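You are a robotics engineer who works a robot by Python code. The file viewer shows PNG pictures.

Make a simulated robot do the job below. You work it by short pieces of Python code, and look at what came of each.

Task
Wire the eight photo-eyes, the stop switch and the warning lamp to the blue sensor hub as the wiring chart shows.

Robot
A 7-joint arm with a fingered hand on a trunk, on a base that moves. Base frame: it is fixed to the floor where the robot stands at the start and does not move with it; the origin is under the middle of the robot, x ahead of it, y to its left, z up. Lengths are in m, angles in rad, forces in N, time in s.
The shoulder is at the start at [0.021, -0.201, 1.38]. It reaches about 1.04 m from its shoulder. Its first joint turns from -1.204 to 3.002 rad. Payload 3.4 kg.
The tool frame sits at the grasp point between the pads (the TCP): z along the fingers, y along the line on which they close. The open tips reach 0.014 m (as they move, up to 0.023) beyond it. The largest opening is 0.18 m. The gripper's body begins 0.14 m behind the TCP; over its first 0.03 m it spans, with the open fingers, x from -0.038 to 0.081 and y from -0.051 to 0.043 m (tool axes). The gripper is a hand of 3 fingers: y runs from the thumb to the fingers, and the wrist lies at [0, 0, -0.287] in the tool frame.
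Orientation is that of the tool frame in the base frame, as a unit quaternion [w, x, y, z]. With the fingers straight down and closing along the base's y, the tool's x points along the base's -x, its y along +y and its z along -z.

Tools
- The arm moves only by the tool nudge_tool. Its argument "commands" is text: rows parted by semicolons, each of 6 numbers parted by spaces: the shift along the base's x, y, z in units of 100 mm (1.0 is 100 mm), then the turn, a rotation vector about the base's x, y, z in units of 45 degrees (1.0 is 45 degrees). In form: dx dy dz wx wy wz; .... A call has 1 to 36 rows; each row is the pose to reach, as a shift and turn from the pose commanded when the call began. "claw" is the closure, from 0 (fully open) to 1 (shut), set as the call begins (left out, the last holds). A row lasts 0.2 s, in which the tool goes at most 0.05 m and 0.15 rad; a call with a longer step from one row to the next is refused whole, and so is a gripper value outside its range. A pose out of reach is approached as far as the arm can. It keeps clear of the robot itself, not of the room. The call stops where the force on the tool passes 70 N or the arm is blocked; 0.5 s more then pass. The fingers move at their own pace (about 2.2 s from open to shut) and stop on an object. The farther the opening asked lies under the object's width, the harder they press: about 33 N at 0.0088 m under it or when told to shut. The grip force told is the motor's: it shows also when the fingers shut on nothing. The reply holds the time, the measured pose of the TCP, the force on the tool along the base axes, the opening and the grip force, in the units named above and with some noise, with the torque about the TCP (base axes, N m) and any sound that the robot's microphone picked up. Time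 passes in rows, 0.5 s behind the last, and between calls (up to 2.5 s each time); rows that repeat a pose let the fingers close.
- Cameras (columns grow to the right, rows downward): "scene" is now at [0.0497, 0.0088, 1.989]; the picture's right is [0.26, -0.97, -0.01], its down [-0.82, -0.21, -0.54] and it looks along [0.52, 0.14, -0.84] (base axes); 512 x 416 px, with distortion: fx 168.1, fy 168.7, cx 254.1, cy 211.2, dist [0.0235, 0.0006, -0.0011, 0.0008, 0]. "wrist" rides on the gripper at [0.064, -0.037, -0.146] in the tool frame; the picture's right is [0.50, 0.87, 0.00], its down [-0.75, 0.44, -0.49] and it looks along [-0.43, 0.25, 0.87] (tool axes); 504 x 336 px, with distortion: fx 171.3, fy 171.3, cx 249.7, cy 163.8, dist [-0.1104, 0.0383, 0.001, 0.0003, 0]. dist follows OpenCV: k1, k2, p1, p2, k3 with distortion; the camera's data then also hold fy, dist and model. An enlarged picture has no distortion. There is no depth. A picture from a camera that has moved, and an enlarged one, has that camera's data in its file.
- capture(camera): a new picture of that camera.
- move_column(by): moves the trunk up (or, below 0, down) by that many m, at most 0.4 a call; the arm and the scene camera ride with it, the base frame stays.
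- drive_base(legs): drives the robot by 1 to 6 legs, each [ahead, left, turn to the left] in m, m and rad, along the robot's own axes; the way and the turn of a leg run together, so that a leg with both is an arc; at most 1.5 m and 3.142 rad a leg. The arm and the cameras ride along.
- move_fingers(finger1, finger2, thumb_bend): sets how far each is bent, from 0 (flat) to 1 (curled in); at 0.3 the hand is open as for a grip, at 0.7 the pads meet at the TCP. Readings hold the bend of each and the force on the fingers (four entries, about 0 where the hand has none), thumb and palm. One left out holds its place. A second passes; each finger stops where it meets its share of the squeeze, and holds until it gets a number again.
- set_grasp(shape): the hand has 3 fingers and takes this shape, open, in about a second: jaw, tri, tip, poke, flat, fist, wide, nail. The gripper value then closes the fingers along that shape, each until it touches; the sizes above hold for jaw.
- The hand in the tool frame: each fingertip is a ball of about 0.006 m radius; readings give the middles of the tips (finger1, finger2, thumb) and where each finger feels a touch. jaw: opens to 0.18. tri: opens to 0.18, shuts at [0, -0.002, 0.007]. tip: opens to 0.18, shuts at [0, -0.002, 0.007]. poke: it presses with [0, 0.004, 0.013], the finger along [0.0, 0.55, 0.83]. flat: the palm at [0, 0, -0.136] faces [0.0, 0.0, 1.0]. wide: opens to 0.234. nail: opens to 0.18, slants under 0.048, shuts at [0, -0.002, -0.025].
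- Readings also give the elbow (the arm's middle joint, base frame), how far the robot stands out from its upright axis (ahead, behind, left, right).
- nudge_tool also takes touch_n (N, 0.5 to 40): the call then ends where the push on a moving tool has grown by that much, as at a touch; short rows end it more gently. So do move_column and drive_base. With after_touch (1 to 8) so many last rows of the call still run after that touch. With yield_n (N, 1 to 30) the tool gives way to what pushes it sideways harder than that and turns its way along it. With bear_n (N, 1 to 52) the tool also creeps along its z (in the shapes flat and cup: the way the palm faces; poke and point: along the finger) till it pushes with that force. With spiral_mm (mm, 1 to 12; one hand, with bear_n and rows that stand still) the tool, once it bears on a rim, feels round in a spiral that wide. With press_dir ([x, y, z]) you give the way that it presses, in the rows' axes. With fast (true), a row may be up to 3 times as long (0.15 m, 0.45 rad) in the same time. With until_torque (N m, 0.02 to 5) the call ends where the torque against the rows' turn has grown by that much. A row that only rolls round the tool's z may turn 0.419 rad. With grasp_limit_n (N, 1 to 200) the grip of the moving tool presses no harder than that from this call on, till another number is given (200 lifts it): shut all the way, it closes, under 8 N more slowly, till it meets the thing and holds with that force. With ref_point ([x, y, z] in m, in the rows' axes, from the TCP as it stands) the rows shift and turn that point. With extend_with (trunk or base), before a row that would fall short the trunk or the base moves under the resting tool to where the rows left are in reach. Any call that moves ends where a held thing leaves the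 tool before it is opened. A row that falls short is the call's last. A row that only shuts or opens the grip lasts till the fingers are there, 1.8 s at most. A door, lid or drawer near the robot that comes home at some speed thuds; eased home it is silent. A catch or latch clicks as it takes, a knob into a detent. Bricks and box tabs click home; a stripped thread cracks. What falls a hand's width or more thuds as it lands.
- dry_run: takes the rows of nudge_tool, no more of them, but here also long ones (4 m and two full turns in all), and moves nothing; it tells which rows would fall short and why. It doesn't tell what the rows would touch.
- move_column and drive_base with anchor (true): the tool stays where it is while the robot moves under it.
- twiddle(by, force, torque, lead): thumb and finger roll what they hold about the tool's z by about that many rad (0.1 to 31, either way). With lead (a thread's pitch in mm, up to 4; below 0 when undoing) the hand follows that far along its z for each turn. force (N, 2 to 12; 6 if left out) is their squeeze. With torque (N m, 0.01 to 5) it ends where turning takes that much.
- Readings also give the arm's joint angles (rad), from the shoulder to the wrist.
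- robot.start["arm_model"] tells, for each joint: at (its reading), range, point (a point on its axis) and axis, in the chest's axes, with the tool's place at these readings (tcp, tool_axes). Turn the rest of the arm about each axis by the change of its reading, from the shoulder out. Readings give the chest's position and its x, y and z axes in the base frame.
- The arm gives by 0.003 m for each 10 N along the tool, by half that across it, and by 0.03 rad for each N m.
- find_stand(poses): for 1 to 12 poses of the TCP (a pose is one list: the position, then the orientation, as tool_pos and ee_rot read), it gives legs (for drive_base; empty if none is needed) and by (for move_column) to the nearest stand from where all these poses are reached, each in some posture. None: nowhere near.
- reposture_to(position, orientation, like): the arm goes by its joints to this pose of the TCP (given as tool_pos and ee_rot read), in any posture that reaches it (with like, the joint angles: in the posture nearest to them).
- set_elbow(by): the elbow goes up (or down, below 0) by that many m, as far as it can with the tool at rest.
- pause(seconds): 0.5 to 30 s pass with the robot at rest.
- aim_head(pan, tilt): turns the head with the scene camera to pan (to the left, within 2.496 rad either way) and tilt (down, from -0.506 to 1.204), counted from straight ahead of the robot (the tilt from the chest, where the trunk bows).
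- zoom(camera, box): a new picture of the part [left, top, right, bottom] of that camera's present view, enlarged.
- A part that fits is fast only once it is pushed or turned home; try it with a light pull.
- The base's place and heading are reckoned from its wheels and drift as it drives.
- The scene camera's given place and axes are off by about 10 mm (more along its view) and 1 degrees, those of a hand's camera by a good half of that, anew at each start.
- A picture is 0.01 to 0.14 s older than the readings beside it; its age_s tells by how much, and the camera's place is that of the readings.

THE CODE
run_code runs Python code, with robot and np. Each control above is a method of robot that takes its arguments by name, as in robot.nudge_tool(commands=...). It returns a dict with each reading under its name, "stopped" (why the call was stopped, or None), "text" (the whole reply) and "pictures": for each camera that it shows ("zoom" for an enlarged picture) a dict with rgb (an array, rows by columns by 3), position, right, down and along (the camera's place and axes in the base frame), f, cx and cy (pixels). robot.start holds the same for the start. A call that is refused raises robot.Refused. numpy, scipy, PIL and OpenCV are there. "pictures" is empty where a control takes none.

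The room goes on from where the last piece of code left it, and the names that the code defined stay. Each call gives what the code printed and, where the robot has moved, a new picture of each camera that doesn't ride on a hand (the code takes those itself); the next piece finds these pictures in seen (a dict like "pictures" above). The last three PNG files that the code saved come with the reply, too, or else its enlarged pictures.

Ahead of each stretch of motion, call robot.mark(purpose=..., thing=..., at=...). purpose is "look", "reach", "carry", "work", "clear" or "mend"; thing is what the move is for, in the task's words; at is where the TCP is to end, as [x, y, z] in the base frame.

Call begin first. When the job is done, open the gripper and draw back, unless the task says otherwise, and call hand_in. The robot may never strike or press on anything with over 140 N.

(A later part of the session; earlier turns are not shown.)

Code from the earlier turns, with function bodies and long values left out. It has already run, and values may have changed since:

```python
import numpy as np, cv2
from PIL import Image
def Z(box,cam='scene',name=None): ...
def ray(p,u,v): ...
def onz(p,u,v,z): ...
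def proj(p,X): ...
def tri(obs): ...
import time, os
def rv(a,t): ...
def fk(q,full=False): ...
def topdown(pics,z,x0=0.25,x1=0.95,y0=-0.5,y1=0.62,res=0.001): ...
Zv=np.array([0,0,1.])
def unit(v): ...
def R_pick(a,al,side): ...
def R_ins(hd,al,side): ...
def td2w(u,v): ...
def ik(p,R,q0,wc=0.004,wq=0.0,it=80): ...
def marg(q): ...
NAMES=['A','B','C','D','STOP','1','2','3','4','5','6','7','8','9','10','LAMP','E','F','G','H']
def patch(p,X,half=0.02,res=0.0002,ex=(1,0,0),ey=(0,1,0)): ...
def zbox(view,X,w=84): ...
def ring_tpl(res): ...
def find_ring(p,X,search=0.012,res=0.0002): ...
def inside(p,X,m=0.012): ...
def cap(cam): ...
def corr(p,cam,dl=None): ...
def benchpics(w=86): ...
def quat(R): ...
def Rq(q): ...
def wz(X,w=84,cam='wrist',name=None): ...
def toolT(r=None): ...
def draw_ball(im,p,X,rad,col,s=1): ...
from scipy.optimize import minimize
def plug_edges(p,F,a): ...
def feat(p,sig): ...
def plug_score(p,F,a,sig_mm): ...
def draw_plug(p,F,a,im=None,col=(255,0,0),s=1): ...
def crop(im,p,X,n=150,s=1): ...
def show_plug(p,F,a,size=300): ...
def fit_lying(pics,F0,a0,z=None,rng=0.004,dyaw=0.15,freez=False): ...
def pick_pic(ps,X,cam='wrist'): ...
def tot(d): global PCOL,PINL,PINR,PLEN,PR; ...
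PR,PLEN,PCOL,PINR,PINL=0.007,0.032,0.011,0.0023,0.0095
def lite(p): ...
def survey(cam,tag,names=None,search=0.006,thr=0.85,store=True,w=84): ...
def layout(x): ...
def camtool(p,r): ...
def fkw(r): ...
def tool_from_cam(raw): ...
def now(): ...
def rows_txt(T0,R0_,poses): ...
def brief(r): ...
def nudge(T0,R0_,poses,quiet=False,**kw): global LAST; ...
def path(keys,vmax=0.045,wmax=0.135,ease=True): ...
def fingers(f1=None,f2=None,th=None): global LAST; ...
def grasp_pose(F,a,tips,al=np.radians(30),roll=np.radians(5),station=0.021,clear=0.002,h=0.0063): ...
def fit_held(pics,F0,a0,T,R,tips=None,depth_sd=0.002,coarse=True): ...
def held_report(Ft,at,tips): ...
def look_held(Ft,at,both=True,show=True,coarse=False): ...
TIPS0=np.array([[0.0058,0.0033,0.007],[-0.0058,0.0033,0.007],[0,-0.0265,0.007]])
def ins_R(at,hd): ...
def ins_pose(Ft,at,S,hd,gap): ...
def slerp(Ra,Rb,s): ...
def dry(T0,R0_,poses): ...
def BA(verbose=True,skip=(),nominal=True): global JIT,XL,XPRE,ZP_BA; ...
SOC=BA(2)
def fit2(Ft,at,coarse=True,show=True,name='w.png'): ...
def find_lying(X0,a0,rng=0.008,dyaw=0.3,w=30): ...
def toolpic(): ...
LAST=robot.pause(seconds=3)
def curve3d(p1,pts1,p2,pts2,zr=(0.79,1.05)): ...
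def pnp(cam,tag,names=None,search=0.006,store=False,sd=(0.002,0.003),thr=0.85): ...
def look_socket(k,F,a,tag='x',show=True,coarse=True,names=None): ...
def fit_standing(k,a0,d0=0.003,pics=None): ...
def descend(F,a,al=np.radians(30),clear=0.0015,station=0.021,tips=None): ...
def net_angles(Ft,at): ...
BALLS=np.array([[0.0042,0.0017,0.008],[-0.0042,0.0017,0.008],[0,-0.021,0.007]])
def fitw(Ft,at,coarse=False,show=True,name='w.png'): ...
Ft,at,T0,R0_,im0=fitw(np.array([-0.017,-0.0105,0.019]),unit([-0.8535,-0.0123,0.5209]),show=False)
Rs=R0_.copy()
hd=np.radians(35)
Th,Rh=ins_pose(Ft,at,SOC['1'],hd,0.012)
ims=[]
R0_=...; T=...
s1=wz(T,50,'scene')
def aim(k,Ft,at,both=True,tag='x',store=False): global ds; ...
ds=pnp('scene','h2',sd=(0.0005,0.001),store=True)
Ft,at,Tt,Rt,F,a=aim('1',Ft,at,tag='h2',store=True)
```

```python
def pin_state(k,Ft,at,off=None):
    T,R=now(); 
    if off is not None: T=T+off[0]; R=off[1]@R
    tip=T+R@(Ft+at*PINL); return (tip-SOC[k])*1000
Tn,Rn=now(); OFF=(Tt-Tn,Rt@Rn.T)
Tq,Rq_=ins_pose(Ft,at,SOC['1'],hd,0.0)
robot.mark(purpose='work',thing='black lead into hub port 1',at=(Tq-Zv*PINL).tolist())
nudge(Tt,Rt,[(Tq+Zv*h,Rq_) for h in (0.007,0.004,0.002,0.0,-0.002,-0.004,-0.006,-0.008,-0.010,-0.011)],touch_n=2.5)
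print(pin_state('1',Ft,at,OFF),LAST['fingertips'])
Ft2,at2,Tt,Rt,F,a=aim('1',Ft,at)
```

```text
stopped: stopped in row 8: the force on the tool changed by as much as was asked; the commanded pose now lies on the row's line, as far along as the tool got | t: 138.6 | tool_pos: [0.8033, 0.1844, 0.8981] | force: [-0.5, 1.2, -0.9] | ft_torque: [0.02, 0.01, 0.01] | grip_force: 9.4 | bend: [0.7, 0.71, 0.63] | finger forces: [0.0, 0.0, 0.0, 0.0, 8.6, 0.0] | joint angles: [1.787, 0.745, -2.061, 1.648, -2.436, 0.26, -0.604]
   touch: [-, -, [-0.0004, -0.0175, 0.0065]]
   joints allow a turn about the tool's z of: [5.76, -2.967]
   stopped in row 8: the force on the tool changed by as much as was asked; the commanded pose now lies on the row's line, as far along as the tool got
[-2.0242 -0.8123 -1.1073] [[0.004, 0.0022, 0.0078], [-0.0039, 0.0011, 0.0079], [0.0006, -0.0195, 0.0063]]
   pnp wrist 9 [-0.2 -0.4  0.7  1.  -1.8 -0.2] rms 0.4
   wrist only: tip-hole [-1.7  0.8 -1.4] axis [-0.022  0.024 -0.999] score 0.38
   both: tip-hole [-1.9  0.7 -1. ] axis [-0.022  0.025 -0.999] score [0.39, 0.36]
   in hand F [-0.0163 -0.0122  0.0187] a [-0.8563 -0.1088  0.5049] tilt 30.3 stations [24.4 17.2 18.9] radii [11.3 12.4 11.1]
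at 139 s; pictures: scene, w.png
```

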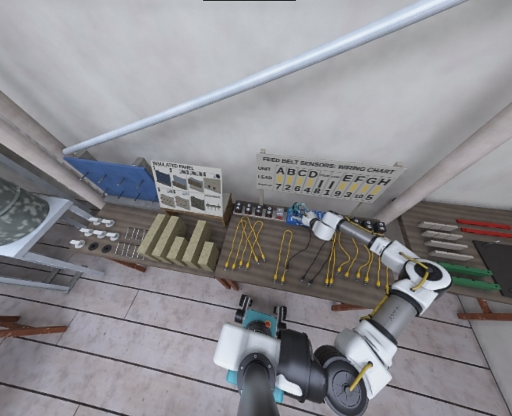

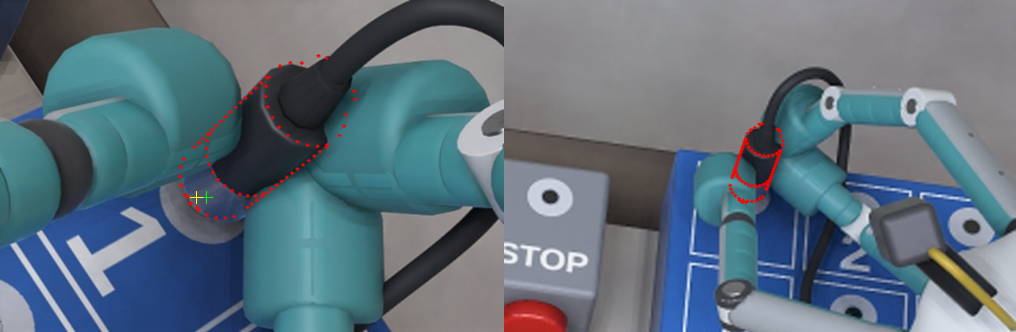

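```python
Ft,at=Ft2,at2; Tn,Rn=now(); OFF=(Tt-Tn,Rt@Rn.T)
e=-(F+a*PINL-SOC['1'])*[1,1,0]
nudge(Tt,Rt,[(Tt+e*0.7+Zv*0.0005,Rt),(Tt+e,Rt),(Tt+e-Zv*0.001,Rt)]+[(Tt+e-Zv*h,Rt) for h in (0.0025,0.004,0.0055,0.007,0.0085,0.010)],touch_n=3.5)
print(pin_state('1',Ft,at,OFF),LAST['fingertips'])
Ft2,at2,Tt,Rt,F,a=aim('1',Ft,at)
```

```text
stopped: stopped in row 6: the force on the tool changed by as much as was asked; the commanded pose now lies on the row's line, as far along as the tool got | t: 140.3 | tool_pos: [0.805, 0.1835, 0.8981] | force: [-0.5, 0.4, 0.0] | ft_torque: [0.06, 0.03, 0.03] | grip_force: 8.7 | bend: [0.7, 0.71, 0.63] | finger forces: [0.0, 0.1, 0.1, 0.0, 8.9, 0.0] | joint angles: [1.787, 0.744, -2.065, 1.641, -2.431, 0.253, -0.607]
   touch: [-, -, [-0.0004, -0.0174, 0.0078]]
   joints allow a turn about the tool's z of: [5.76, -2.967]
   stopped in row 6: the force on the tool changed by as much as was asked; the commanded pose now lies on the row's line, as far along as the tool got
[ 0.8598  0.1508 -0.2723] [[0.004, 0.0022, 0.0078], [-0.0035, 0.001, 0.0061], [0.0006, -0.0195, 0.0063]]
   pnp wrist 9 [-1.3  0.2  0.6  0.8 -4.5  0.5] rms 0.4
   wrist only: tip-hole [-1.7  0.7 -1.1] axis [-0.057  0.034 -0.998] score 0.39
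   both: tip-hole [-1.9  0.6 -0.9] axis [-0.06   0.033 -0.998] score [0.39, 0.36]
   in hand F [-0.0163 -0.0129  0.018 ] a [-0.8659 -0.1378  0.4809] tilt 28.7 stations [24.6 17.3 18.3] radii [11.4 12.6 10.9]
at 140 s; pictures: scene, w.png
```

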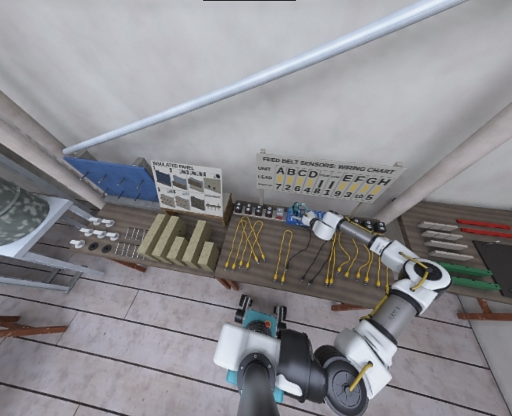

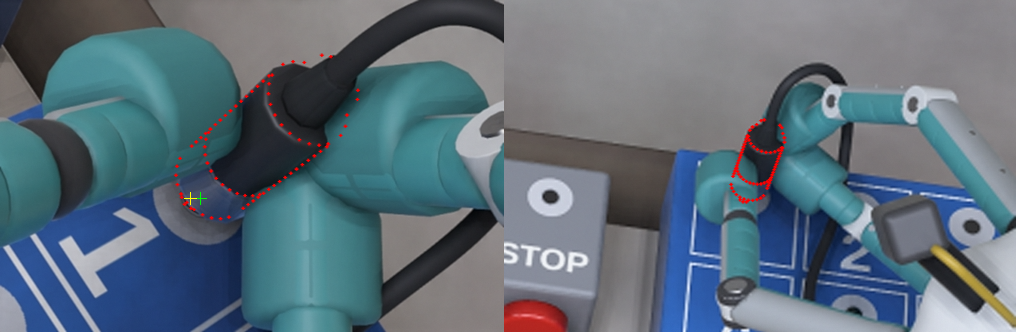

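```python
Ft,at=Ft2,at2
Tq,Rq_=ins_pose(Ft,at,SOC['1'],hd,0.0015)
nudge(Tt,Rt,[(Tt+Zv*0.003,Rt),(Tq+Zv*0.001,Rq_),(Tq,Rq_)])
Ft,at,Tt,Rt,F,a=aim('1',Ft,at)
```

```text
t: 141.2 | tool_pos: [0.807, 0.1828, 0.9006] | force: [-0.9, 1.1, 0.0] | ft_torque: [0.0, 0.01, -0.01] | grip_force: 6.1 | bend: [0.7, 0.7, 0.63] | finger forces: [0.0, 0.0, 0.0, 0.0, 6.2, 0.0] | joint angles: [1.735, 0.77, -1.988, 1.669, -2.531, 0.298, -0.628]
   touch: [-, -, [-0.0002, -0.0175, 0.0083]]
   joints allow a turn about the tool's z of: [5.76, -2.793]
   pnp wrist 7 [-0.8  0.1  0.   0.5 -3.1 -1. ] rms 0.4
   wrist only: tip-hole [ 1.9 -0.1  1.8] axis [ 0.031  0.012 -0.999] score 0.4
   both: tip-hole [ 2.4 -0.3  1.1] axis [ 0.026  0.004 -1.   ] score [0.4, 0.36]
   in hand F [-0.0164 -0.0128  0.0193] a [-0.8552 -0.1316  0.5013] tilt 30.1 stations [25.2 18.1 19.2] radii [11.2 12.7 11.1]
at 141 s; pictures: scene, w.png
```

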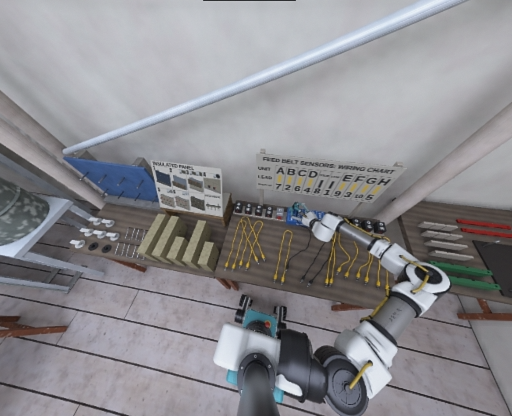

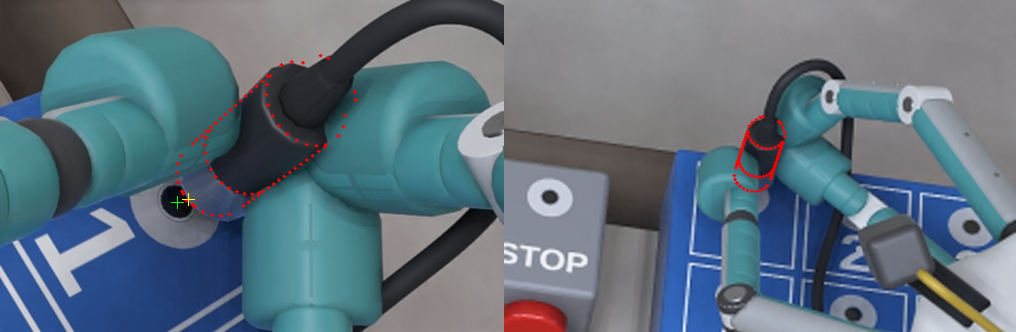

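```python
e=-(F+a*PINL-SOC['1'])*[1,1,0]*0.92
nudge(Tt,Rt,[(Tt+e,Rt)])
Ft,at,Tt,Rt,F,a=aim('1',Ft,at)
q=wz(F+a*0.004,36); g=np.clip(255*(q['rgb']/255.)**0.5,0,255).astype(np.uint8); Image.fromarray(g).save('s.png')
```

```text
t: 142.0 | tool_pos: [0.8031, 0.1834, 0.9013] | force: [-0.2, -0.5, -0.2] | ft_torque: [0.0, -0.02, 0.0] | grip_force: 6.3 | bend: [0.7, 0.7, 0.63] | finger forces: [0.0, 0.1, 0.0, 0.1, 6.2, 0.0] | joint angles: [1.728, 0.777, -1.977, 1.681, -2.538, 0.307, -0.628]
   touch: [-, -, [0.0008, -0.0175, 0.0075]]
   joints allow a turn about the tool's z of: [5.76, -2.793]
   pnp wrist 7 [-1.  -1.   0.5  1.7 -2.2  1.2] rms 0.3
   wrist only: tip-hole [0.1 0.3 0.3] axis [ 0.031  0.    -1.   ] score 0.39
   both: tip-hole [-0.2  0.3  0.5] axis [ 0.025  0.002 -1.   ] score [0.4, 0.36]
   in hand F [-0.0165 -0.0127  0.0193] a [-0.8561 -0.1305  0.5   ] tilt 30.0 stations [25.2 18.  19.2] radii [11.2 12.7 11.2]
at 142 s; pictures: scene, w.png, s.png
```

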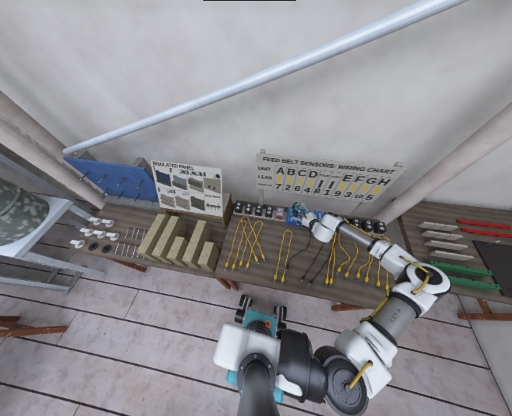

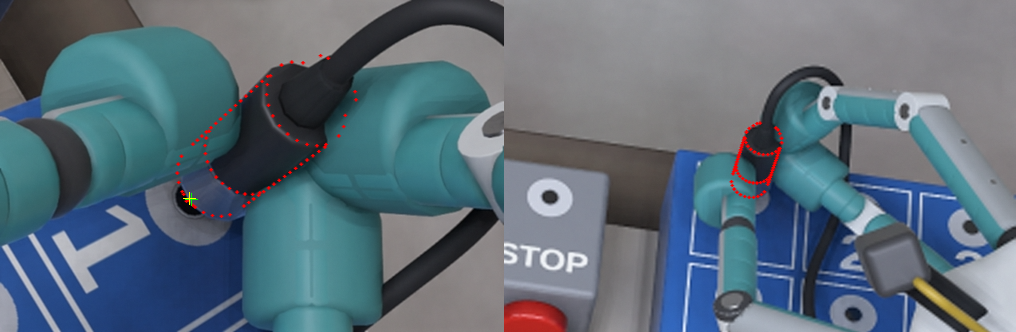

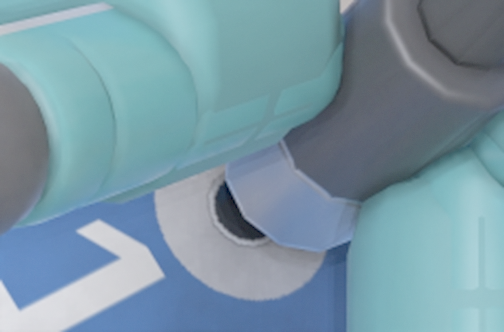

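```python
robot.mark(purpose='work',thing='black lead into hub port 1',at=(Tt-Zv*0.01).tolist())
nudge(Tt,Rt,[(Tt-Zv*h,Rt) for h in (0.001,0.002,0.0035,0.005,0.0065,0.008,0.0095,0.011)],touch_n=4)
Ft2,at2,Tt,Rt,F,a=aim('1',Ft,at)
```

```text
stopped: stopped in row 6: the force on the tool changed by as much as was asked; the commanded pose now lies on the row's line, as far along as the tool got | t: 143.6 | tool_pos: [0.8024, 0.1841, 0.8986] | force: [-0.4, 0.5, 1.9] | ft_torque: [0.05, 0.02, 0.06] | grip_force: 8.7 | bend: [0.7, 0.71, 0.63] | finger forces: [0.0, 0.1, 0.1, 0.0, 9.3, 0.0] | joint angles: [1.716, 0.775, -1.97, 1.676, -2.543, 0.305, -0.63]
   touch: [-, -, [0.0003, -0.017, 0.0066]]
   joints allow a turn about the tool's z of: [5.76, -2.793]
   stopped in row 6: the force on the tool changed by as much as was asked; the commanded pose now lies on the row's line, as far along as the tool got
   pnp wrist 8 [-0.9  0.3  0.6  1.2 -2.  -1.5] rms 0.42
   wrist only: tip-hole [-0.7  2.5 -2.2] axis [ 0.034  0.038 -0.999] score 0.38
   both: tip-hole [-0.9  2.5 -2.5] axis [ 0.026  0.036 -0.999] score [0.39, 0.35]
   in hand F [-0.016  -0.0136  0.0199] a [-0.843  -0.1569  0.5145] tilt 31.0 stations [25.6 18.5 19. ] radii [11.5 13.2 10.8]
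at 144 s; pictures: scene, w.png
```

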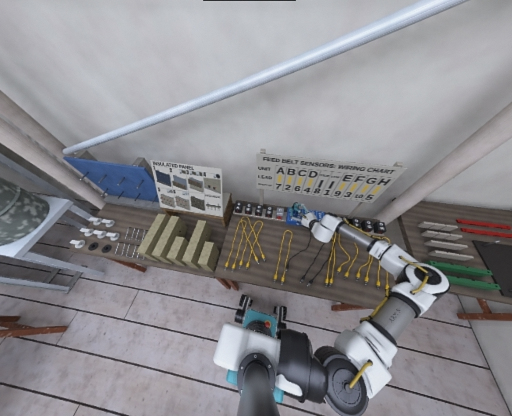

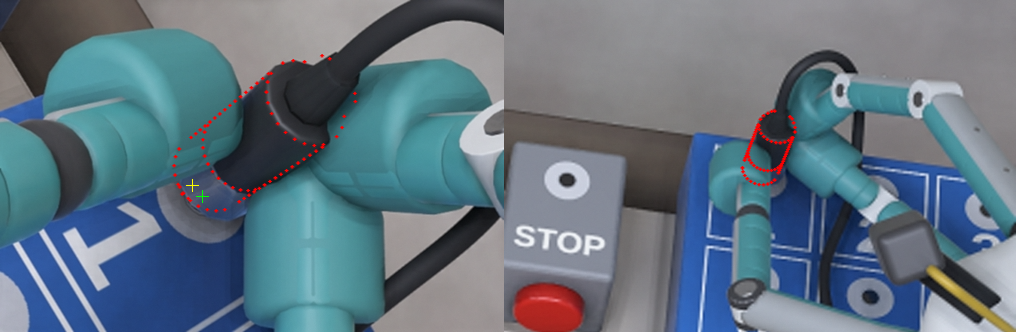

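```python
def gam(im,g=0.55): return np.clip(255*(im/255.)**g,0,255).astype(np.uint8)
dw=pnp('wrist','x'); q=corr(wz(SOC['1']+[0,0,0.008],48),'wrist',dw); g=gam(q['rgb']); 
g2=draw_plug(q,SOC['1']+Zv*0.007,-Zv,g.copy(),(0,255,0)); g2=draw_plug(q,F,a,g2)
q2=corr(wz(SOC['1']+[0,0,0.012],14,'scene'),'scene',ds); g3=gam(q2['rgb']); g4=draw_plug(q2,F,a,draw_plug(q2,SOC['1']+Zv*0.007,-Zv,g3.copy(),(0,255,0)))
Image.fromarray(np.vstack([np.hstack([g[:330],g2[:330]]),np.hstack([g3[:,:504],g4[:,:504]])])).save('w.png')
```

```text
pnp wrist 8 [-0.9  0.3  0.6  1.2 -2.2 -1.4] rms 0.41
at 144 s; pictures: w.png
```

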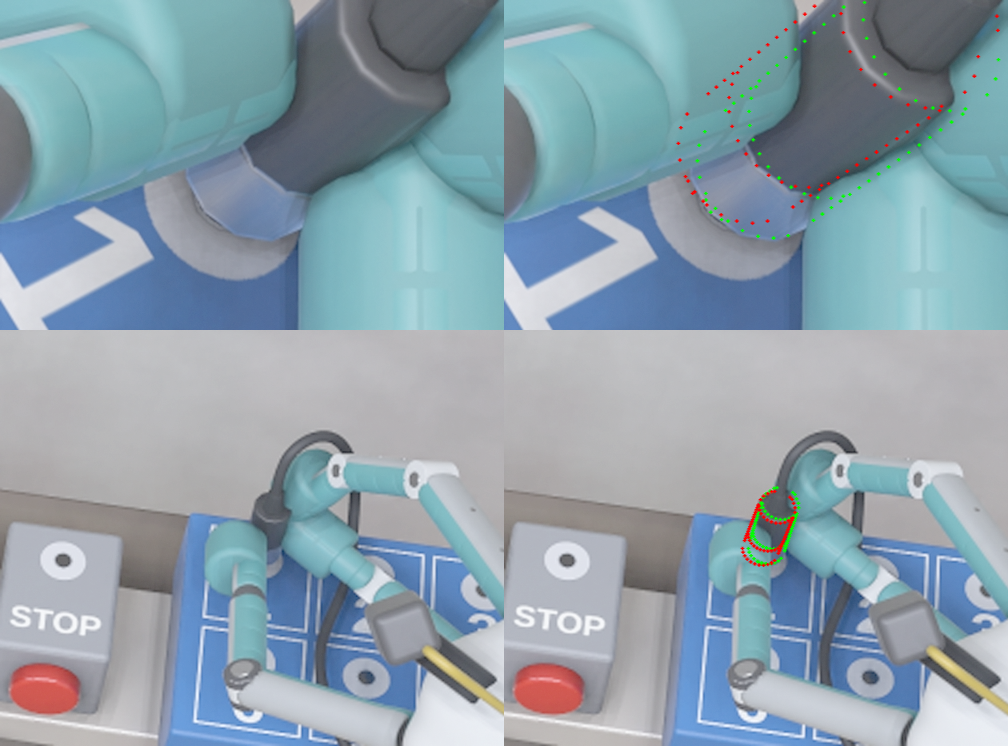

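```python
def seat_view(k,depths=(3,9.5),name='w.png',names=None):
    near=sorted(NAMES,key=lambda n:np.linalg.norm(SOC[n]-SOC[k]))[:13]; dw=pnp('wrist','x',names=near)
    q=corr(wz(SOC[k]+[0,0,0.014],64),'wrist',dw); q2=corr(wz(SOC[k]+[0,0,0.014],14,'scene'),'scene',ds); out=[]
    for p in (q,q2):
        g=gam(p['rgb']); 
        for d,c_ in zip(depths,((255,0,0),(0,255,0))): g=draw_plug(p,SOC[k]+Zv*(PINL-d*1e-3),-Zv,g,c_)
        out.append(g)
    Image.fromarray(np.hstack([gam(q['rgb'])[:330],out[0][:330],out[1][43:373]])).save(name); return q,q2
T0,R0_=now()
nudge(T0,R0_,[(T0-Zv*h,R0_) for h in np.arange(0.001,0.0141,0.001)],touch_n=8,grasp_limit_n=14); print(LAST['fingertips'])
T1,R1=now(); print((T1-T0)*1000)
q,q2=seat_view('1')
```

```text
t: 146.6 | tool_pos: [0.8024, 0.1813, 0.8859] | force: [-3.5, -2.0, 5.4] | ft_torque: [0.04, 0.01, 0.03] | grip_force: 5.4 | bend: [0.7, 0.71, 0.64] | finger forces: [0.1, 0.1, 0.0, 0.0, 4.6, 0.0] | joint angles: [1.648, 0.789, -1.911, 1.658, -2.529, 0.305, -0.695]
   touch: [-, -, [0.001, -0.0138, 0.0084]]
   joints allow a turn about the tool's z of: [5.76, -2.793]
[[0.0051, 0.0018, 0.008], [-0.0032, 0.0003, 0.0066], [0.001, -0.0177, 0.006]]
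[ -0.6333  -2.5114 -11.4635]
   pnp wrist 7 [-0.5 -0.2  0.2  1.7 -2.4 -1.3] rms 0.22
at 147 s; pictures: scene, w.png
```

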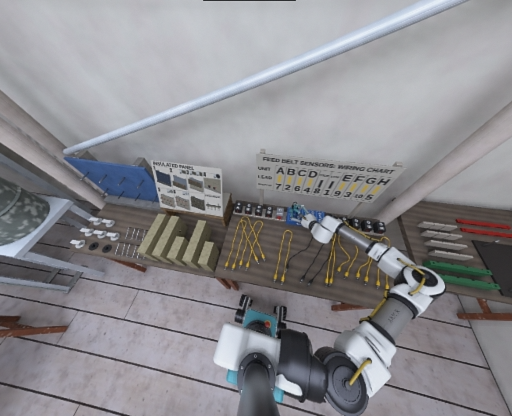

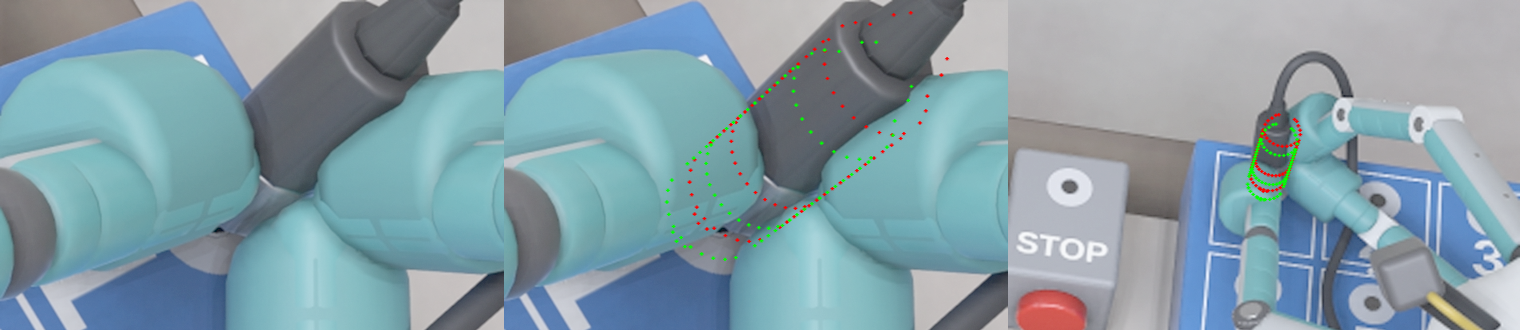

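```python
def feat(p,sig):
    key=('ft2',round(sig,2)); c=p.setdefault('cache',{})
    if key not in c:
        f=np.log(p['rgb'].astype(np.float32)+12); l=f.mean(2)
        g=np.stack([l,1.3*(f[...,0]-f[...,2]),2.0*(f[...,0]-f[...,1])],2); g=cv2.GaussianBlur(g,(0,0),sig)
        gx=cv2.Sobel(g,cv2.CV_32F,1,0,ksize=3)/8*sig; gy=cv2.Sobel(g,cv2.CV_32F,0,1,ksize=3)/8*sig
        rgb=cv2.GaussianBlur(p['rgb'].astype(np.float32),(0,0),0.8); teal=((rgb[...,1]>rgb[...,0]*1.25+3)&(rgb[...,2]>rgb[...,0]*1.2+3)&(rgb[...,1]>rgb[...,2]*0.8)).astype(np.uint8)
        teal=cv2.morphologyEx(teal,cv2.MORPH_OPEN,np.ones((3,3),np.uint8))
        ok=1-cv2.dilate(teal,np.ones((int(1.3*sig)*2+1,)*2,np.uint8)).astype(np.float32)
        c[key]=(gx,gy,cv2.GaussianBlur(ok,(0,0),0.8))
    return c[key]
def plug_edges(p,F,a):
    o=p['position']; M=F-a*PLEN/2; v=o-M; c=v@a; e1=v-c*a; d=np.linalg.norm(e1); e1/=d; e2=np.cross(a,e1)
    P=[];Tn=[];W=[]
    def line(s0,s1,r0,r1,n,w):
        t=np.linspace(0.08,0.92,n); r=(r0+(r1-r0)*t)[:,None]; th=np.arccos(r/d)
        for sg in (1,-1):
            P.append(F+np.outer(s0+(s1-s0)*t,a)+r*(np.cos(th)*e1+sg*np.sin(th)*e2)); Tn.append(np.tile(unit(a*(s1-s0)+sg*e2*(r1-r0)),(n,1))); W.append(np.full(n,w))
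    def arc(s,r,t0,t1,n,w):
        t=np.linspace(t0,t1,n)[:,None]; P.append(F+a*s+r*(np.cos(t)*e1+np.sin(t)*e2)); Tn.append(-np.sin(t)*e1+np.cos(t)*e2); W.append(np.full(n,w))
    line(-PLEN,0,PR,PR,16,1.0)
    arc(-PCOL,PR,-1.35,1.35,15,1.3)
    sl=abs(c)/d
    if c<0:
        arc(0,PR,-1.35,1.35,15,1.3); arc(-PLEN,PR,-1.25,1.25,7,0.3 if sl>0.3 else 0.8)
        arc(-PLEN,PR-0.0002,1.7,2.3,4,0.8); arc(-PLEN,PR-0.0002,-2.3,-1.7,4,0.8)
        s0=min(PR*sl,0.0085)
        line(s0,max(s0,PINL-0.002)+1e-4,PINR,PINR,3,0.8 if s0<0.006 else 0.0); line(-PLEN-0.010,-PLEN-0.001,0.003,0.0044,5,0.8)
        arc(-PLEN-0.010,0.003,-1.0,1.0,4,0.5)
    else:
        arc(0,PR,-1.25,1.25,11,0.7); arc(-PLEN,PR,-1.25,1.25,11,0.8)
        arc(0,PR,1.7,2.3,3,0.7); arc(0,PR,-2.3,-1.7,3,0.7)
        line(0.001,PINL-0.002,PINR,PINR,4,0.8); line(-PLEN-0.010,-PLEN-min(PR*sl,0.009),0.003,0.0042,3,0.5)
    vv=unit(v); u=unit(a-(a@vv)*vv); t=np.array([-0.6,0,0.6])[:,None]
    P.append(F+a*(PINL-PINR)+PINR*(np.cos(t)*u+np.sin(t)*e2)); Tn.append(-np.sin(t)*u+np.cos(t)*e2); W.append(np.full(3,0.8 if (c>0 or PR*sl<0.008) else 0.0))
    return np.vstack(P),np.vstack(Tn),np.concatenate(W)
def samp(im,uv):
    H,W=im.shape[:2]; x=np.clip(uv[:,0],0,W-1.001); y=np.clip(uv[:,1],0,H-1.001); i=y.astype(int); j=x.astype(int); fy=y-i; fx=x-j
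    if im.ndim==3: fy=fy[:,None]; fx=fx[:,None]
    return (im[i,j]*(1-fx)+im[i,j+1]*fx)*(1-fy)+(im[i+1,j]*(1-fx)+im[i+1,j+1]*fx)*fy
def plug_score(p,F,a,sig_mm):
    P,Tn,W=plug_edges(p,F,a); uv=proj(p,P); t=proj(p,P+Tn*0.0005)-uv; t/=np.linalg.norm(t,axis=1)[:,None]+1e-9
    if 'ppm' not in p: p['ppm']=p['f']/((F-p['position'])@p['along'])/1000
    gx,gy,ok=feat(p,max(0.9,sig_mm*p['ppm'])); GX=samp(gx,uv); GY=samp(gy,uv); H,Wd=ok.shape
    OK=samp(ok,uv)*((uv[:,0]>0)&(uv[:,0]<Wd-1)&(uv[:,1]>0)&(uv[:,1]<H-1))
    gn=np.linalg.norm(GX*-t[:,1:2]+GY*t[:,0:1],axis=1); gt=np.linalg.norm(GX*t[:,0:1]+GY*t[:,1:2],axis=1)
    s=np.maximum(gn-gt,0); s=s/(s+0.08)
    return ((s*OK+0.15*(1-OK))*W).sum()/max(W.sum(),1)
def fit_held(pics,F0,a0,T,R,tips=None,depth_sd=0.002,coarse=True):
    e1=unit(np.cross(a0,R[:,1])); e2=np.cross(a0,e1); M0=F0-a0*0.016
    vdir=unit(M0-pics[0]['position']); u1=unit(np.cross(vdir,a0)); u2=np.cross(vdir,u1)
    def pose(x):
        a=unit(a0+0.05*(x[3]*e1+x[4]*e2)); return M0+1e-3*(x[0]*u1+x[1]*u2+2*x[2]*vdir)+a*0.016,a
    def sc(x,sg):
        F,a=pose(x); c=-np.mean([plug_score(p,F,a,sg) for p in pics])
        if len(pics)==1: c+=0.004*(2e-3*x[2]/depth_sd)**2
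        return c
    rng=np.random.default_rng(0); k=1.0 if coarse else 0.5
    c=list(rng.normal(size=(400 if coarse else 150,5))*np.array([1.5,1.8,0.3 if len(pics)==1 else 0.8,2.2,2.2])*k)
    c.sort(key=lambda x:sc(x,0.6)); best=[]
    for x in [np.zeros(5)]+c[:4]:
        for sg in (0.45,0.22):
            r=minimize(sc,x,args=(sg,),method='Nelder-Mead',options=dict(initial_simplex=np.vstack([x,x+np.eye(5)*sg*1.3]),xatol=0.04,fatol=3e-4)); x=r.x
        best.append((r.fun,x))
    f,x=min(best,key=lambda t:t[0]); return (*pose(x),-f)
T,R=now(); h=np.array([np.cos(hd),np.sin(hd),0]); a0=unit(-Zv-0.1*h); F0=SOC['1']-Zv*0.001-a0*PINL
t0=time.time(); F,a,s=fit_held([q,q2],F0,a0,T,R); print(time.time()-t0,'tip',((F+a*PINL-SOC['1'])*1000).round(1),a,[round(float(plug_score(p_,F,a,0.22)),2) for p_ in (q,q2)])
held_report(R.T@(F-T),R.T@a,LAST['fingertips']); net_angles(R.T@(F-T),R.T@a)
Image.fromarray(np.hstack([draw_plug(q,F,a,gam(q['rgb']))[:330],draw_plug(q2,F,a,gam(q2['rgb']))[43:373]])).save('w.png')
```

```text
3.6171796321868896 tip [ 1.   0.2 -0.5] [-0.0613 -0.074  -0.9954] [0.26, 0.28]
   in hand F [-0.0039 -0.0115  0.0168] a [-0.9104 -0.1276  0.3936] tilt 23.2 stations [13.4  6.2  7.9] radii [12.6 14.4 10.8]
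   contact angles toward tips (f1,f2,thumb) [23. 33. 39.]
at 147 s; pictures: w.png
```

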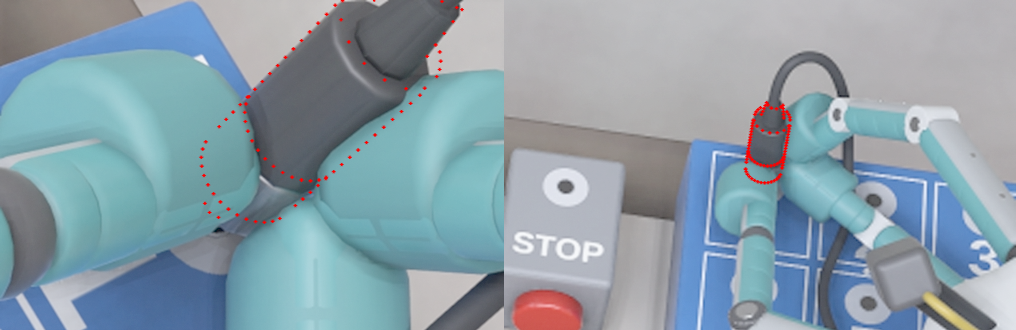

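```python
robot.mark(purpose='mend',thing='black lead into hub port 1',at=T.tolist())
fingers(0.70,0.70,0.59)
q,q2=seat_view('1')
```

```text
t: 147.6 | tool_pos: [0.8039, 0.1834, 0.8854] | force: [-0.6, -0.9, 2.7] | mean force: [-1.15, -0.91, 2.97] | ft_torque: [-0.05, 0.05, -0.02] | grip_force: 0.0 | bend: [0.69, 0.71, 0.58] | finger forces: [0.0, 0.0, 0.0, 0.0, 0.1, 0.0] | joint angles: [1.642, 0.785, -1.908, 1.658, -2.532, 0.311, -0.695]
   tips [[0.0071, 0.0042, 0.0084], [-0.0027, 0.0022, 0.0074], [-0.0006, -0.031, 0.0071]] gap 0.0208
   pnp wrist 8 [-1.3 -0.5  0.4  1.1 -2.1 -1.1] rms 0.26
at 148 s; pictures: scene, w.png
```

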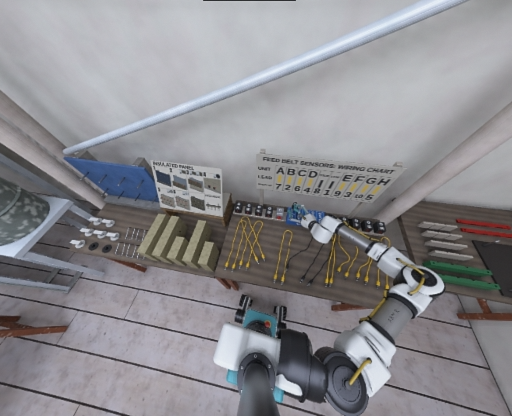

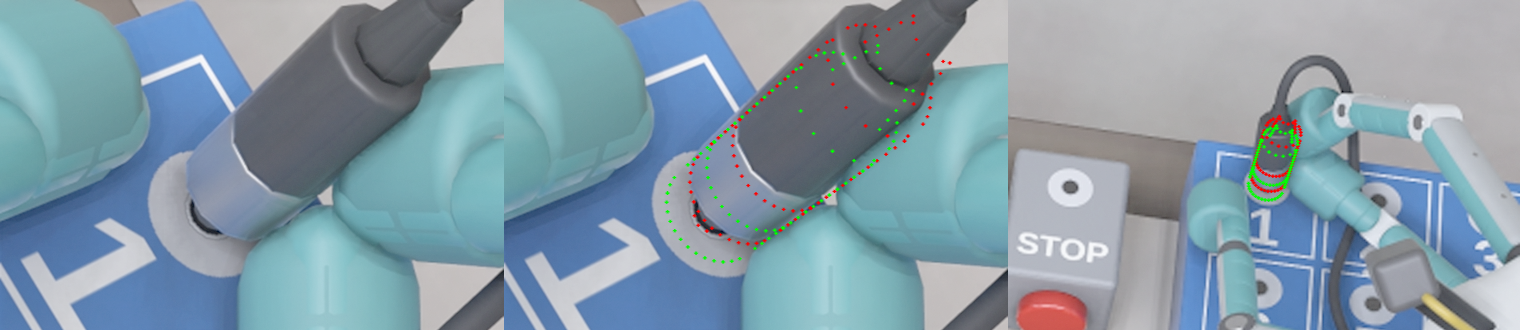

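```python
T,R=now(); F,a,s=fit_held([q,q2],F,a,T,R); print('free fit: tip',((F+a*PINL-SOC['1'])*1000).round(1),a,[round(float(plug_score(p_,F,a,0.22)),2) for p_ in (q,q2)])
F1,a1,dep=fit_standing('1',a,pics=[q,q2])
Image.fromarray(np.vstack([np.hstack([draw_plug(q,F_,a_,gam(q['rgb']))[:330],draw_plug(q2,F_,a_,gam(q2['rgb']))[43:373]]) for F_,a_ in ((F,a),(F1,a1))])).save('w.png')
print(T,unit(SOC['1']-q['position']),unit(SOC['1']-q2['position']))
```

```text
free fit: tip [-1.  -0.2 -2.5] [-0.0951 -0.0614 -0.9936] [0.48, 0.42]
   standing in 1 depth mm 3.2 axis [-0.084 -0.067 -0.994] lean 6.2 score [0.5, 0.42]
[0.8044 0.1826 0.8849] [ 0.5929  0.1456 -0.792 ] [ 0.5583 -0.0588 -0.8276]
at 148 s; pictures: w.png
```

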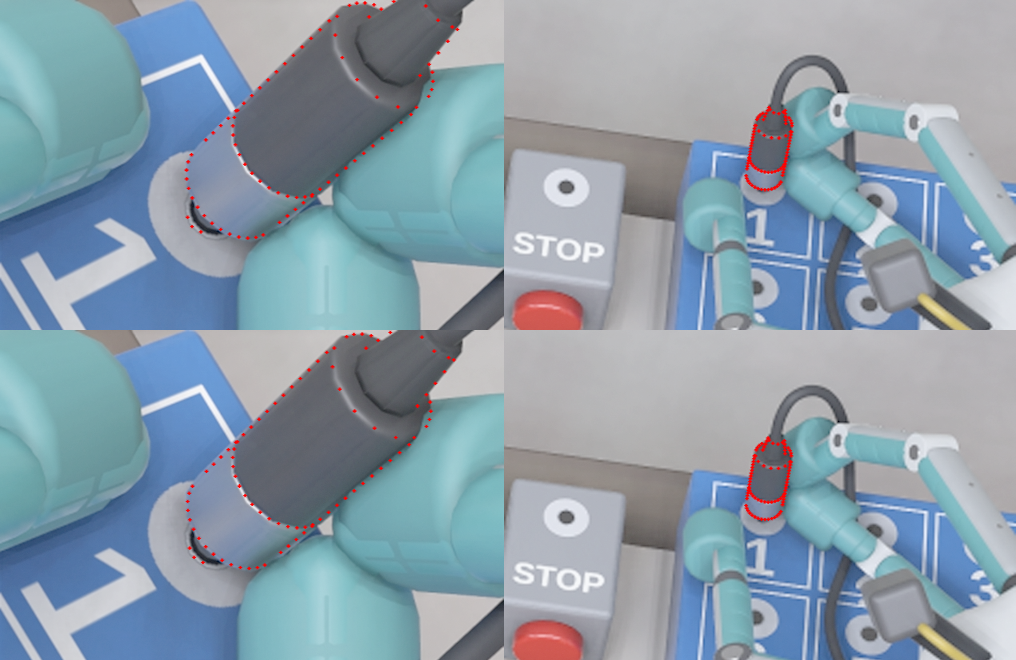

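```python
def true_tool(dw):
    raw=cap('wrist'); T,R=tool_from_cam(raw); p=corr(raw,'wrist',dw); p0=corr(raw,'wrist')
    Rm0=np.stack([p0['right'],p0['down'],p0['along']],1); Rm1=np.stack([p['right'],p['down'],p['along']],1); Rd=Rm1@Rm0.T
    return p['position']+Rd@(T-p0['position']),Rd@R
def near(k): return sorted(NAMES,key=lambda n:np.linalg.norm(SOC[n]-SOC[k]))[:13]
dw=pnp('wrist','x',names=near('1')); Tt,Rt=true_tool(dw)
Fs,as_=F1,a1
Rn=R_ins(hd,np.radians(33),-1)
Pc=Fs-as_*(PLEN+0.0105)
Tn=Pc-Rn@np.array([0,-0.0075,0.006]); print(Tt,Tn)
yy=Rn[:,1]
keys=[(Tt,Rt),(Tt+Zv*0.008+yy*0.001,slerp(Rt,Rn,0.3)),(Tn-Zv*0.004+yy*0.003-Rn[:,2]*0.002,Rn),(Tn,Rn)]
robot.mark(purpose='reach',thing='black lead in hub port 1',at=Tn.tolist())
nudge(Tt,Rt,path(keys,vmax=0.012))
q,q2=seat_view('1'); Fs,as_,dep=fit_standing('1',a,pics=[q,q2])
Tt,Rt=true_tool(pnp('wrist','x',names=near('1'))); held_report(Rt.T@(Fs-Tt),Rt.T@as_,TIPS0); net_angles(Rt.T@(Fs-Tt),Rt.T@as_)
pp=toolpic(); Image.fromarray(np.hstack([gam(pp['rgb'])[:330],draw_plug(q,Fs,as_,gam(q['rgb']))[:330],draw_plug(q2,Fs,as_,gam(q2['rgb']))[43:373]])).save('w.png')
```

```text
pnp wrist 8 [-1.3 -0.5  0.4  1.1 -2.2 -1.1] rms 0.26
[0.8037 0.1839 0.8839] [0.8101 0.191  0.9161]
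t: 149.7 | tool_pos: [0.8105, 0.1913, 0.9166] | force: [-0.5, 0.1, -0.9] | ft_torque: [-0.04, 0.01, 0.04] | grip_force: 0.1 | bend: [0.7, 0.7, 0.59] | finger forces: [0.0, 0.0, 0.0, 0.0, 0.0, 0.0] | joint angles: [1.861, 0.702, -2.124, 1.6, -2.189, 0.246, -0.691]
   joints allow a turn about the tool's z of: [5.585, -3.142]
   pnp wrist 9 [ 0.4 -0.6  0.4  1.2 -1.8 -1. ] rms 0.36
code78:17: RuntimeWarning: invalid value encountered in arccos
  t=np.linspace(0.08,0.92,n); r=(r0+(r1-r0)*t)[:,None]; th=np.arccos(r/d)
code78:39: RuntimeWarning: invalid value encountered in cast
  H,W=im.shape[:2]; x=np.clip(uv[:,0],0,W-1.001); y=np.clip(uv[:,1],0,H-1.001); i=y.astype(int); j=x.astype(int); fy=y-i; fx=x-j
Traceback (most recent call last):
  File "code59", line 12, in <lambda>
    c.sort(key=lambda x:sc(x,0.9)); best=[]
                        ~~^^^^^^^
  File "code59", line 10, in sc
    def sc(x,sg): F,a=pose(x); return -np.mean([plug_score(p,F,a,sg) for p in pics])+0.05*max(0,x[2]-10.5)
                                                ~~~~~~~~~~^^^^^^^^^^
  File "code78", line 45, in plug_score
    gx,gy,ok=feat(p,max(0.9,sig_mm*p['ppm'])); GX=samp(gx,uv); GY=samp(gy,uv); H,Wd=ok.shape
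                                                  ~~~~^^^^^^^
  File "code78", line 41, in samp
    return (im[i,j]*(1-fx)+im[i,j+1]*fx)*(1-fy)+(im[i+1,j]*(1-fx)+im[i+1,j+1]*fx)*fy
            ~~^^^^^
IndexError: index -9223372036854775808 is out of bounds for axis 0 with size 332
at 150 s; pictures: scene, w.png
```

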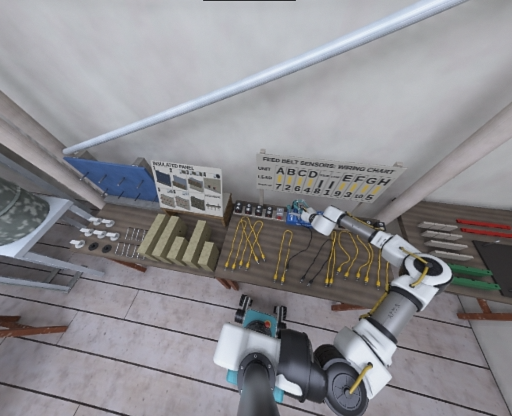

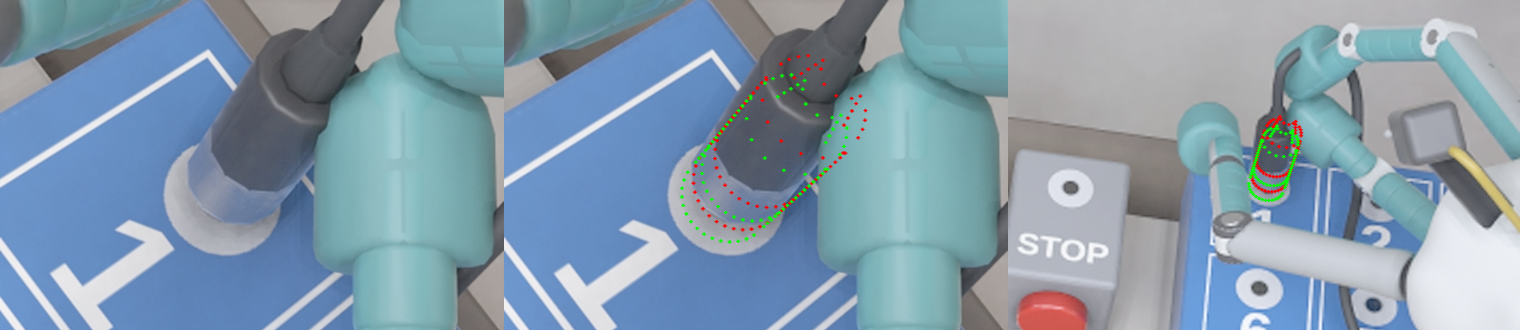

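```python
_pe=plug_edges
def plug_edges(p,F,a):
    v=p['position']-(F-a*PLEN/2)
    if np.linalg.norm(v-(v@a)*a)<0.01: a=unit(a+np.array([0.08,0.08,0]))
    return _pe(p,F,a)
def fit_standing(k,a0=None,d0=0.003,pics=None):
    S=SOC[k]
    def pose(x):
        a=unit([x[0]*0.05,x[1]*0.05,-1]); return S+a*(x[2]*1e-3-PINL),a
    def sc(x,sg): F,a=pose(x); return -np.mean([plug_score(p,F,a,sg) for p in pics])+0.05*max(0,x[2]-11)
    c=[np.array([i,j,d],float) for i in np.arange(-4.5,4.6,1.5) for j in np.arange(-4.5,4.6,1.5) for d in (0,2,4,6,8,10)]
    c.sort(key=lambda x:sc(x,0.7)); best=[]
    for x in c[:5]:
        for sg in (0.5,0.22):
            r=minimize(sc,x,args=(sg,),method='Nelder-Mead',options=dict(initial_simplex=np.vstack([x,x+np.eye(3)*sg*1.3]),xatol=0.04,fatol=3e-4)); x=r.x
        best.append((r.fun,x))
    f,x=min(best,key=lambda t:t[0]); F,a=pose(x)
    print('   standing in',k,'depth mm',x[2].round(1),'axis',a.round(3),'lean',np.degrees(np.arccos(-a[2])).round(1),'score',[round(float(plug_score(q,F,a,0.22)),2) for q in pics]); return F,a,x[2]
def check_seat(k,name='w.png',show=True):
    dw=pnp('wrist','x',names=near(k)); Tt,Rt=true_tool(dw)
    q=corr(wz(SOC[k]+[0,0,0.028],84),'wrist',dw); q2=corr(wz(SOC[k]+[0,0,0.02],16,'scene'),'scene',ds)
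    Fs,as_,dep=fit_standing(k,pics=[q,q2]); held_report(Rt.T@(Fs-Tt),Rt.T@as_,LAST['fingertips']); net_angles(Rt.T@(Fs-Tt),Rt.T@as_)
    if show: Image.fromarray(np.hstack([draw_plug(q,Fs,as_,gam(q['rgb']))[:330],draw_plug(q2,Fs,as_,gam(q2['rgb']))[43:373]])).save(name)
    return Fs,as_,dep,Tt,Rt
Fs,as_,dep,Tt,Rt=check_seat('1')
```

```text
pnp wrist 9 [ 0.4 -0.6  0.4  1.2 -1.8 -1. ] rms 0.36
   standing in 1 depth mm 4.3 axis [-0.099 -0.105 -0.99 ] lean 8.3 score [0.51, 0.49]
   in hand F [-0.0394 -0.0068  0.0245] a [-0.9085  0.0286  0.4169] tilt 24.6 stations [46.7 37.1 43.2] radii [12.2 11.7 22.9]
   contact angles toward tips (f1,f2,thumb) [-18.   2.  -1.]
at 150 s; pictures: w.png
```

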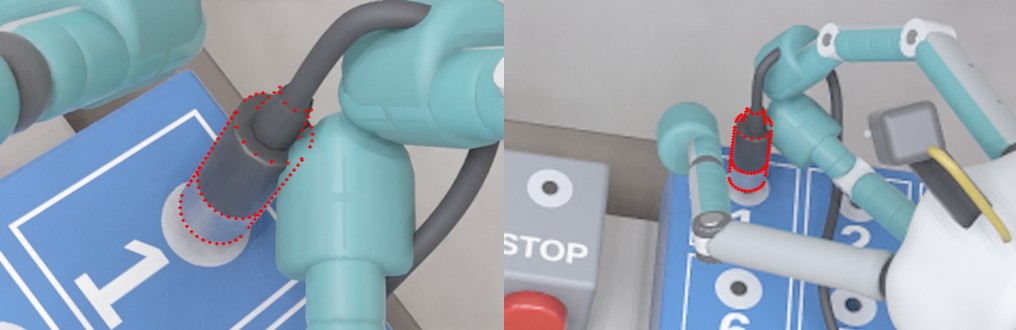

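```python
yy=Rt[:,1]; T1=Tt+Zv*0.0012-yy*0.0012
robot.mark(purpose='reach',thing='black lead in hub port 1',at=T1.tolist())
nudge(Tt,Rt,[(T1,Rt)]*7,claw=1.0,grasp_limit_n=10); print(LAST['fingertips'])
Fs,as_,dep,Tt,Rt=check_seat('1')
```

```text
t: 151.4 | tool_pos: [0.8094, 0.1932, 0.9185] | force: [0.1, 0.2, 0.1] | mean force: [0.22, -0.25, 0.42] | ft_torque: [-0.01, -0.01, -0.01] | grip_force: 5.0 | bend: [0.71, 0.71, 0.65] | finger forces: [0.0, 0.1, 0.0, 0.0, 2.2, 0.0] | joint angles: [1.859, 0.703, -2.117, 1.606, -2.194, 0.255, -0.688]
   touch: [-, -, [-0.0015, -0.0102, 0.0061]]
   joints allow a turn about the tool's z of: [5.585, -3.142]
[[0.0039, -0.002, 0.0076], [-0.0047, 0.0014, 0.0098], [0.0002, -0.0157, 0.0073]]
   pnp wrist 9 [-1.3  0.5  0.2 -0.3 -1.5 -0.4] rms 0.33
   standing in 1 depth mm 4.6 axis [-0.069 -0.136 -0.988] lean 8.8 score [0.42, 0.27]
   in hand F [-0.0406 -0.0053  0.0255] a [-0.9045  0.0708  0.4205] tilt 24.9 stations [47.5 38.5 45.2] radii [7.2 9.5 7.2]
   contact angles toward tips (f1,f2,thumb) [-16.   3.   0.]
at 151 s; pictures: scene, w.png
```

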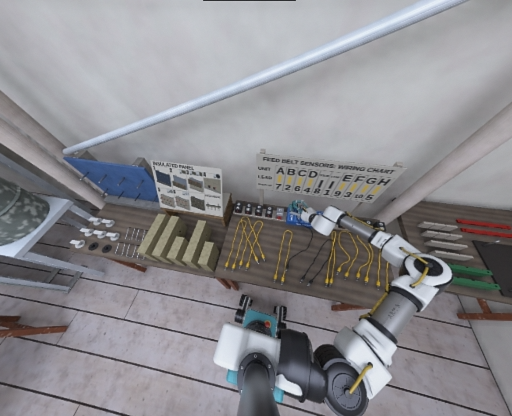

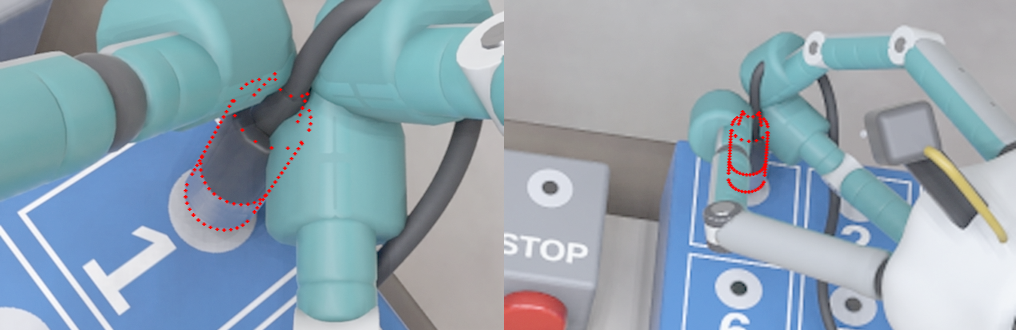

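```python
sh=as_*[1,1,0]*0.050
robot.mark(purpose='work',thing='black lead into hub port 1',at=(Tt+sh-Zv*0.008).tolist())
nudge(Tt,Rt,[(Tt+sh*0.5,Rt),(Tt+sh,Rt)]+[(Tt+sh-Zv*h,Rt) for h in np.arange(0.001,0.0121,0.001)],touch_n=10); print(LAST['fingertips'])
Fs,as_,dep,Tt,Rt=check_seat('1')
```

```text
t: 154.9 | tool_pos: [0.8067, 0.1884, 0.9089] | force: [1.7, 2.5, 6.2] | ft_torque: [0.11, 0.04, -0.01] | grip_force: 9.9 | bend: [0.72, 0.72, 0.65] | finger forces: [0.0, 0.0, 0.0, 0.0, 5.9, 0.1] | joint angles: [1.827, 0.724, -2.098, 1.607, -2.217, 0.244, -0.693]
   touch: [-, -, [-0.0025, -0.0131, 0.0063]]
   joints allow a turn about the tool's z of: [5.585, -3.142]
[[0.002, -0.008, 0.0072], [0.0031, 0.003, 0.0072], [-0.0001, -0.0141, 0.0062]]
   pnp wrist 7 [-0.  -0.9  0.1  1.6 -2.   0.8] rms 0.34
   standing in 1 depth mm 8.0 axis [ 0.087  0.119 -0.989] lean 8.5 score [0.37, 0.24]
   in hand F [-0.0337 -0.0077  0.026 ] a [-0.7602 -0.0431  0.6483] tilt 40.4 stations [39.3 40.6 38.1] radii [ 9.  13.  10.5]
   contact angles toward tips (f1,f2,thumb) [-55. -34. -26.]
at 155 s; pictures: scene, w.png
```

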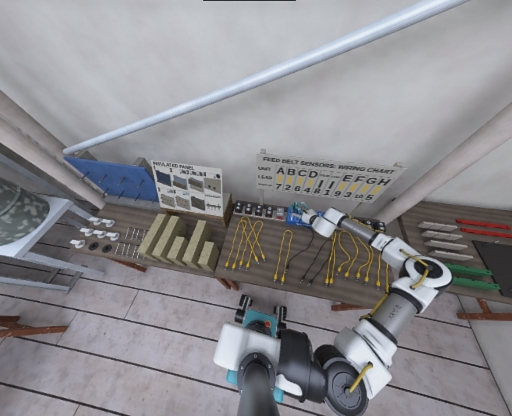

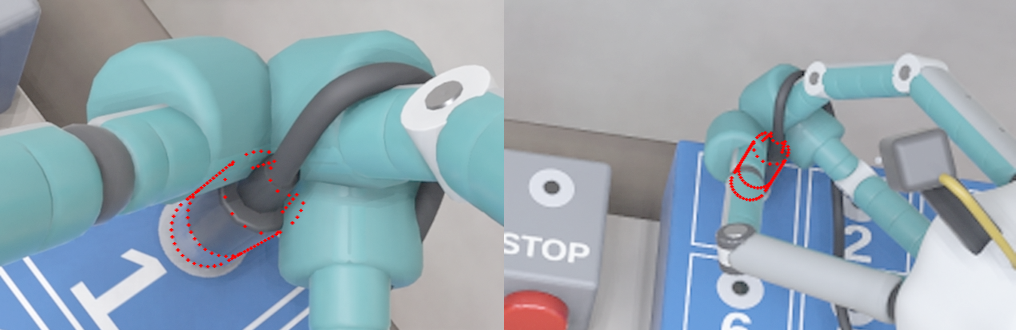

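```python
dw=pnp('wrist','x',names=near('1')); q=corr(wz(SOC['1']+[0,0,0.012],48),'wrist',dw); q2=corr(wz(SOC['1']+[0,0,0.012],12,'scene'),'scene',ds)
ims=[gam(q['rgb'])[:330]]
for d in (4,8):
    def sc(x,sg): a=unit([x[0]*0.05,x[1]*0.05,-1]); return -plug_score(q,SOC['1']+a*(d*1e-3-PINL),a,sg)
    x=min((np.array([i,j]) for i in np.arange(-2,5,0.5) for j in np.arange(-2,5,0.5)),key=lambda x:sc(x,0.4)); r=minimize(sc,x,args=(0.22,),method='Nelder-Mead'); a=unit([r.x[0]*0.05,r.x[1]*0.05,-1]); print(d,a,-r.fun)
    ims.append(draw_plug(q,SOC['1']+a*(d*1e-3-PINL),a,gam(q['rgb']))[:330])
ims.append(gam(q2['rgb'])[43:373,:504])
Image.fromarray(np.vstack([np.hstack(ims[:2]),np.hstack(ims[2:])])).save('w.png')
```

```text
pnp wrist 7 [-0.  -0.9  0.1  1.6 -2.   0.8] rms 0.34
4 [ 0.1708  0.1164 -0.9784] 0.29290886445774733
8 [ 0.076   0.0962 -0.9925] 0.37388559899977236
at 155 s; pictures: w.png
```

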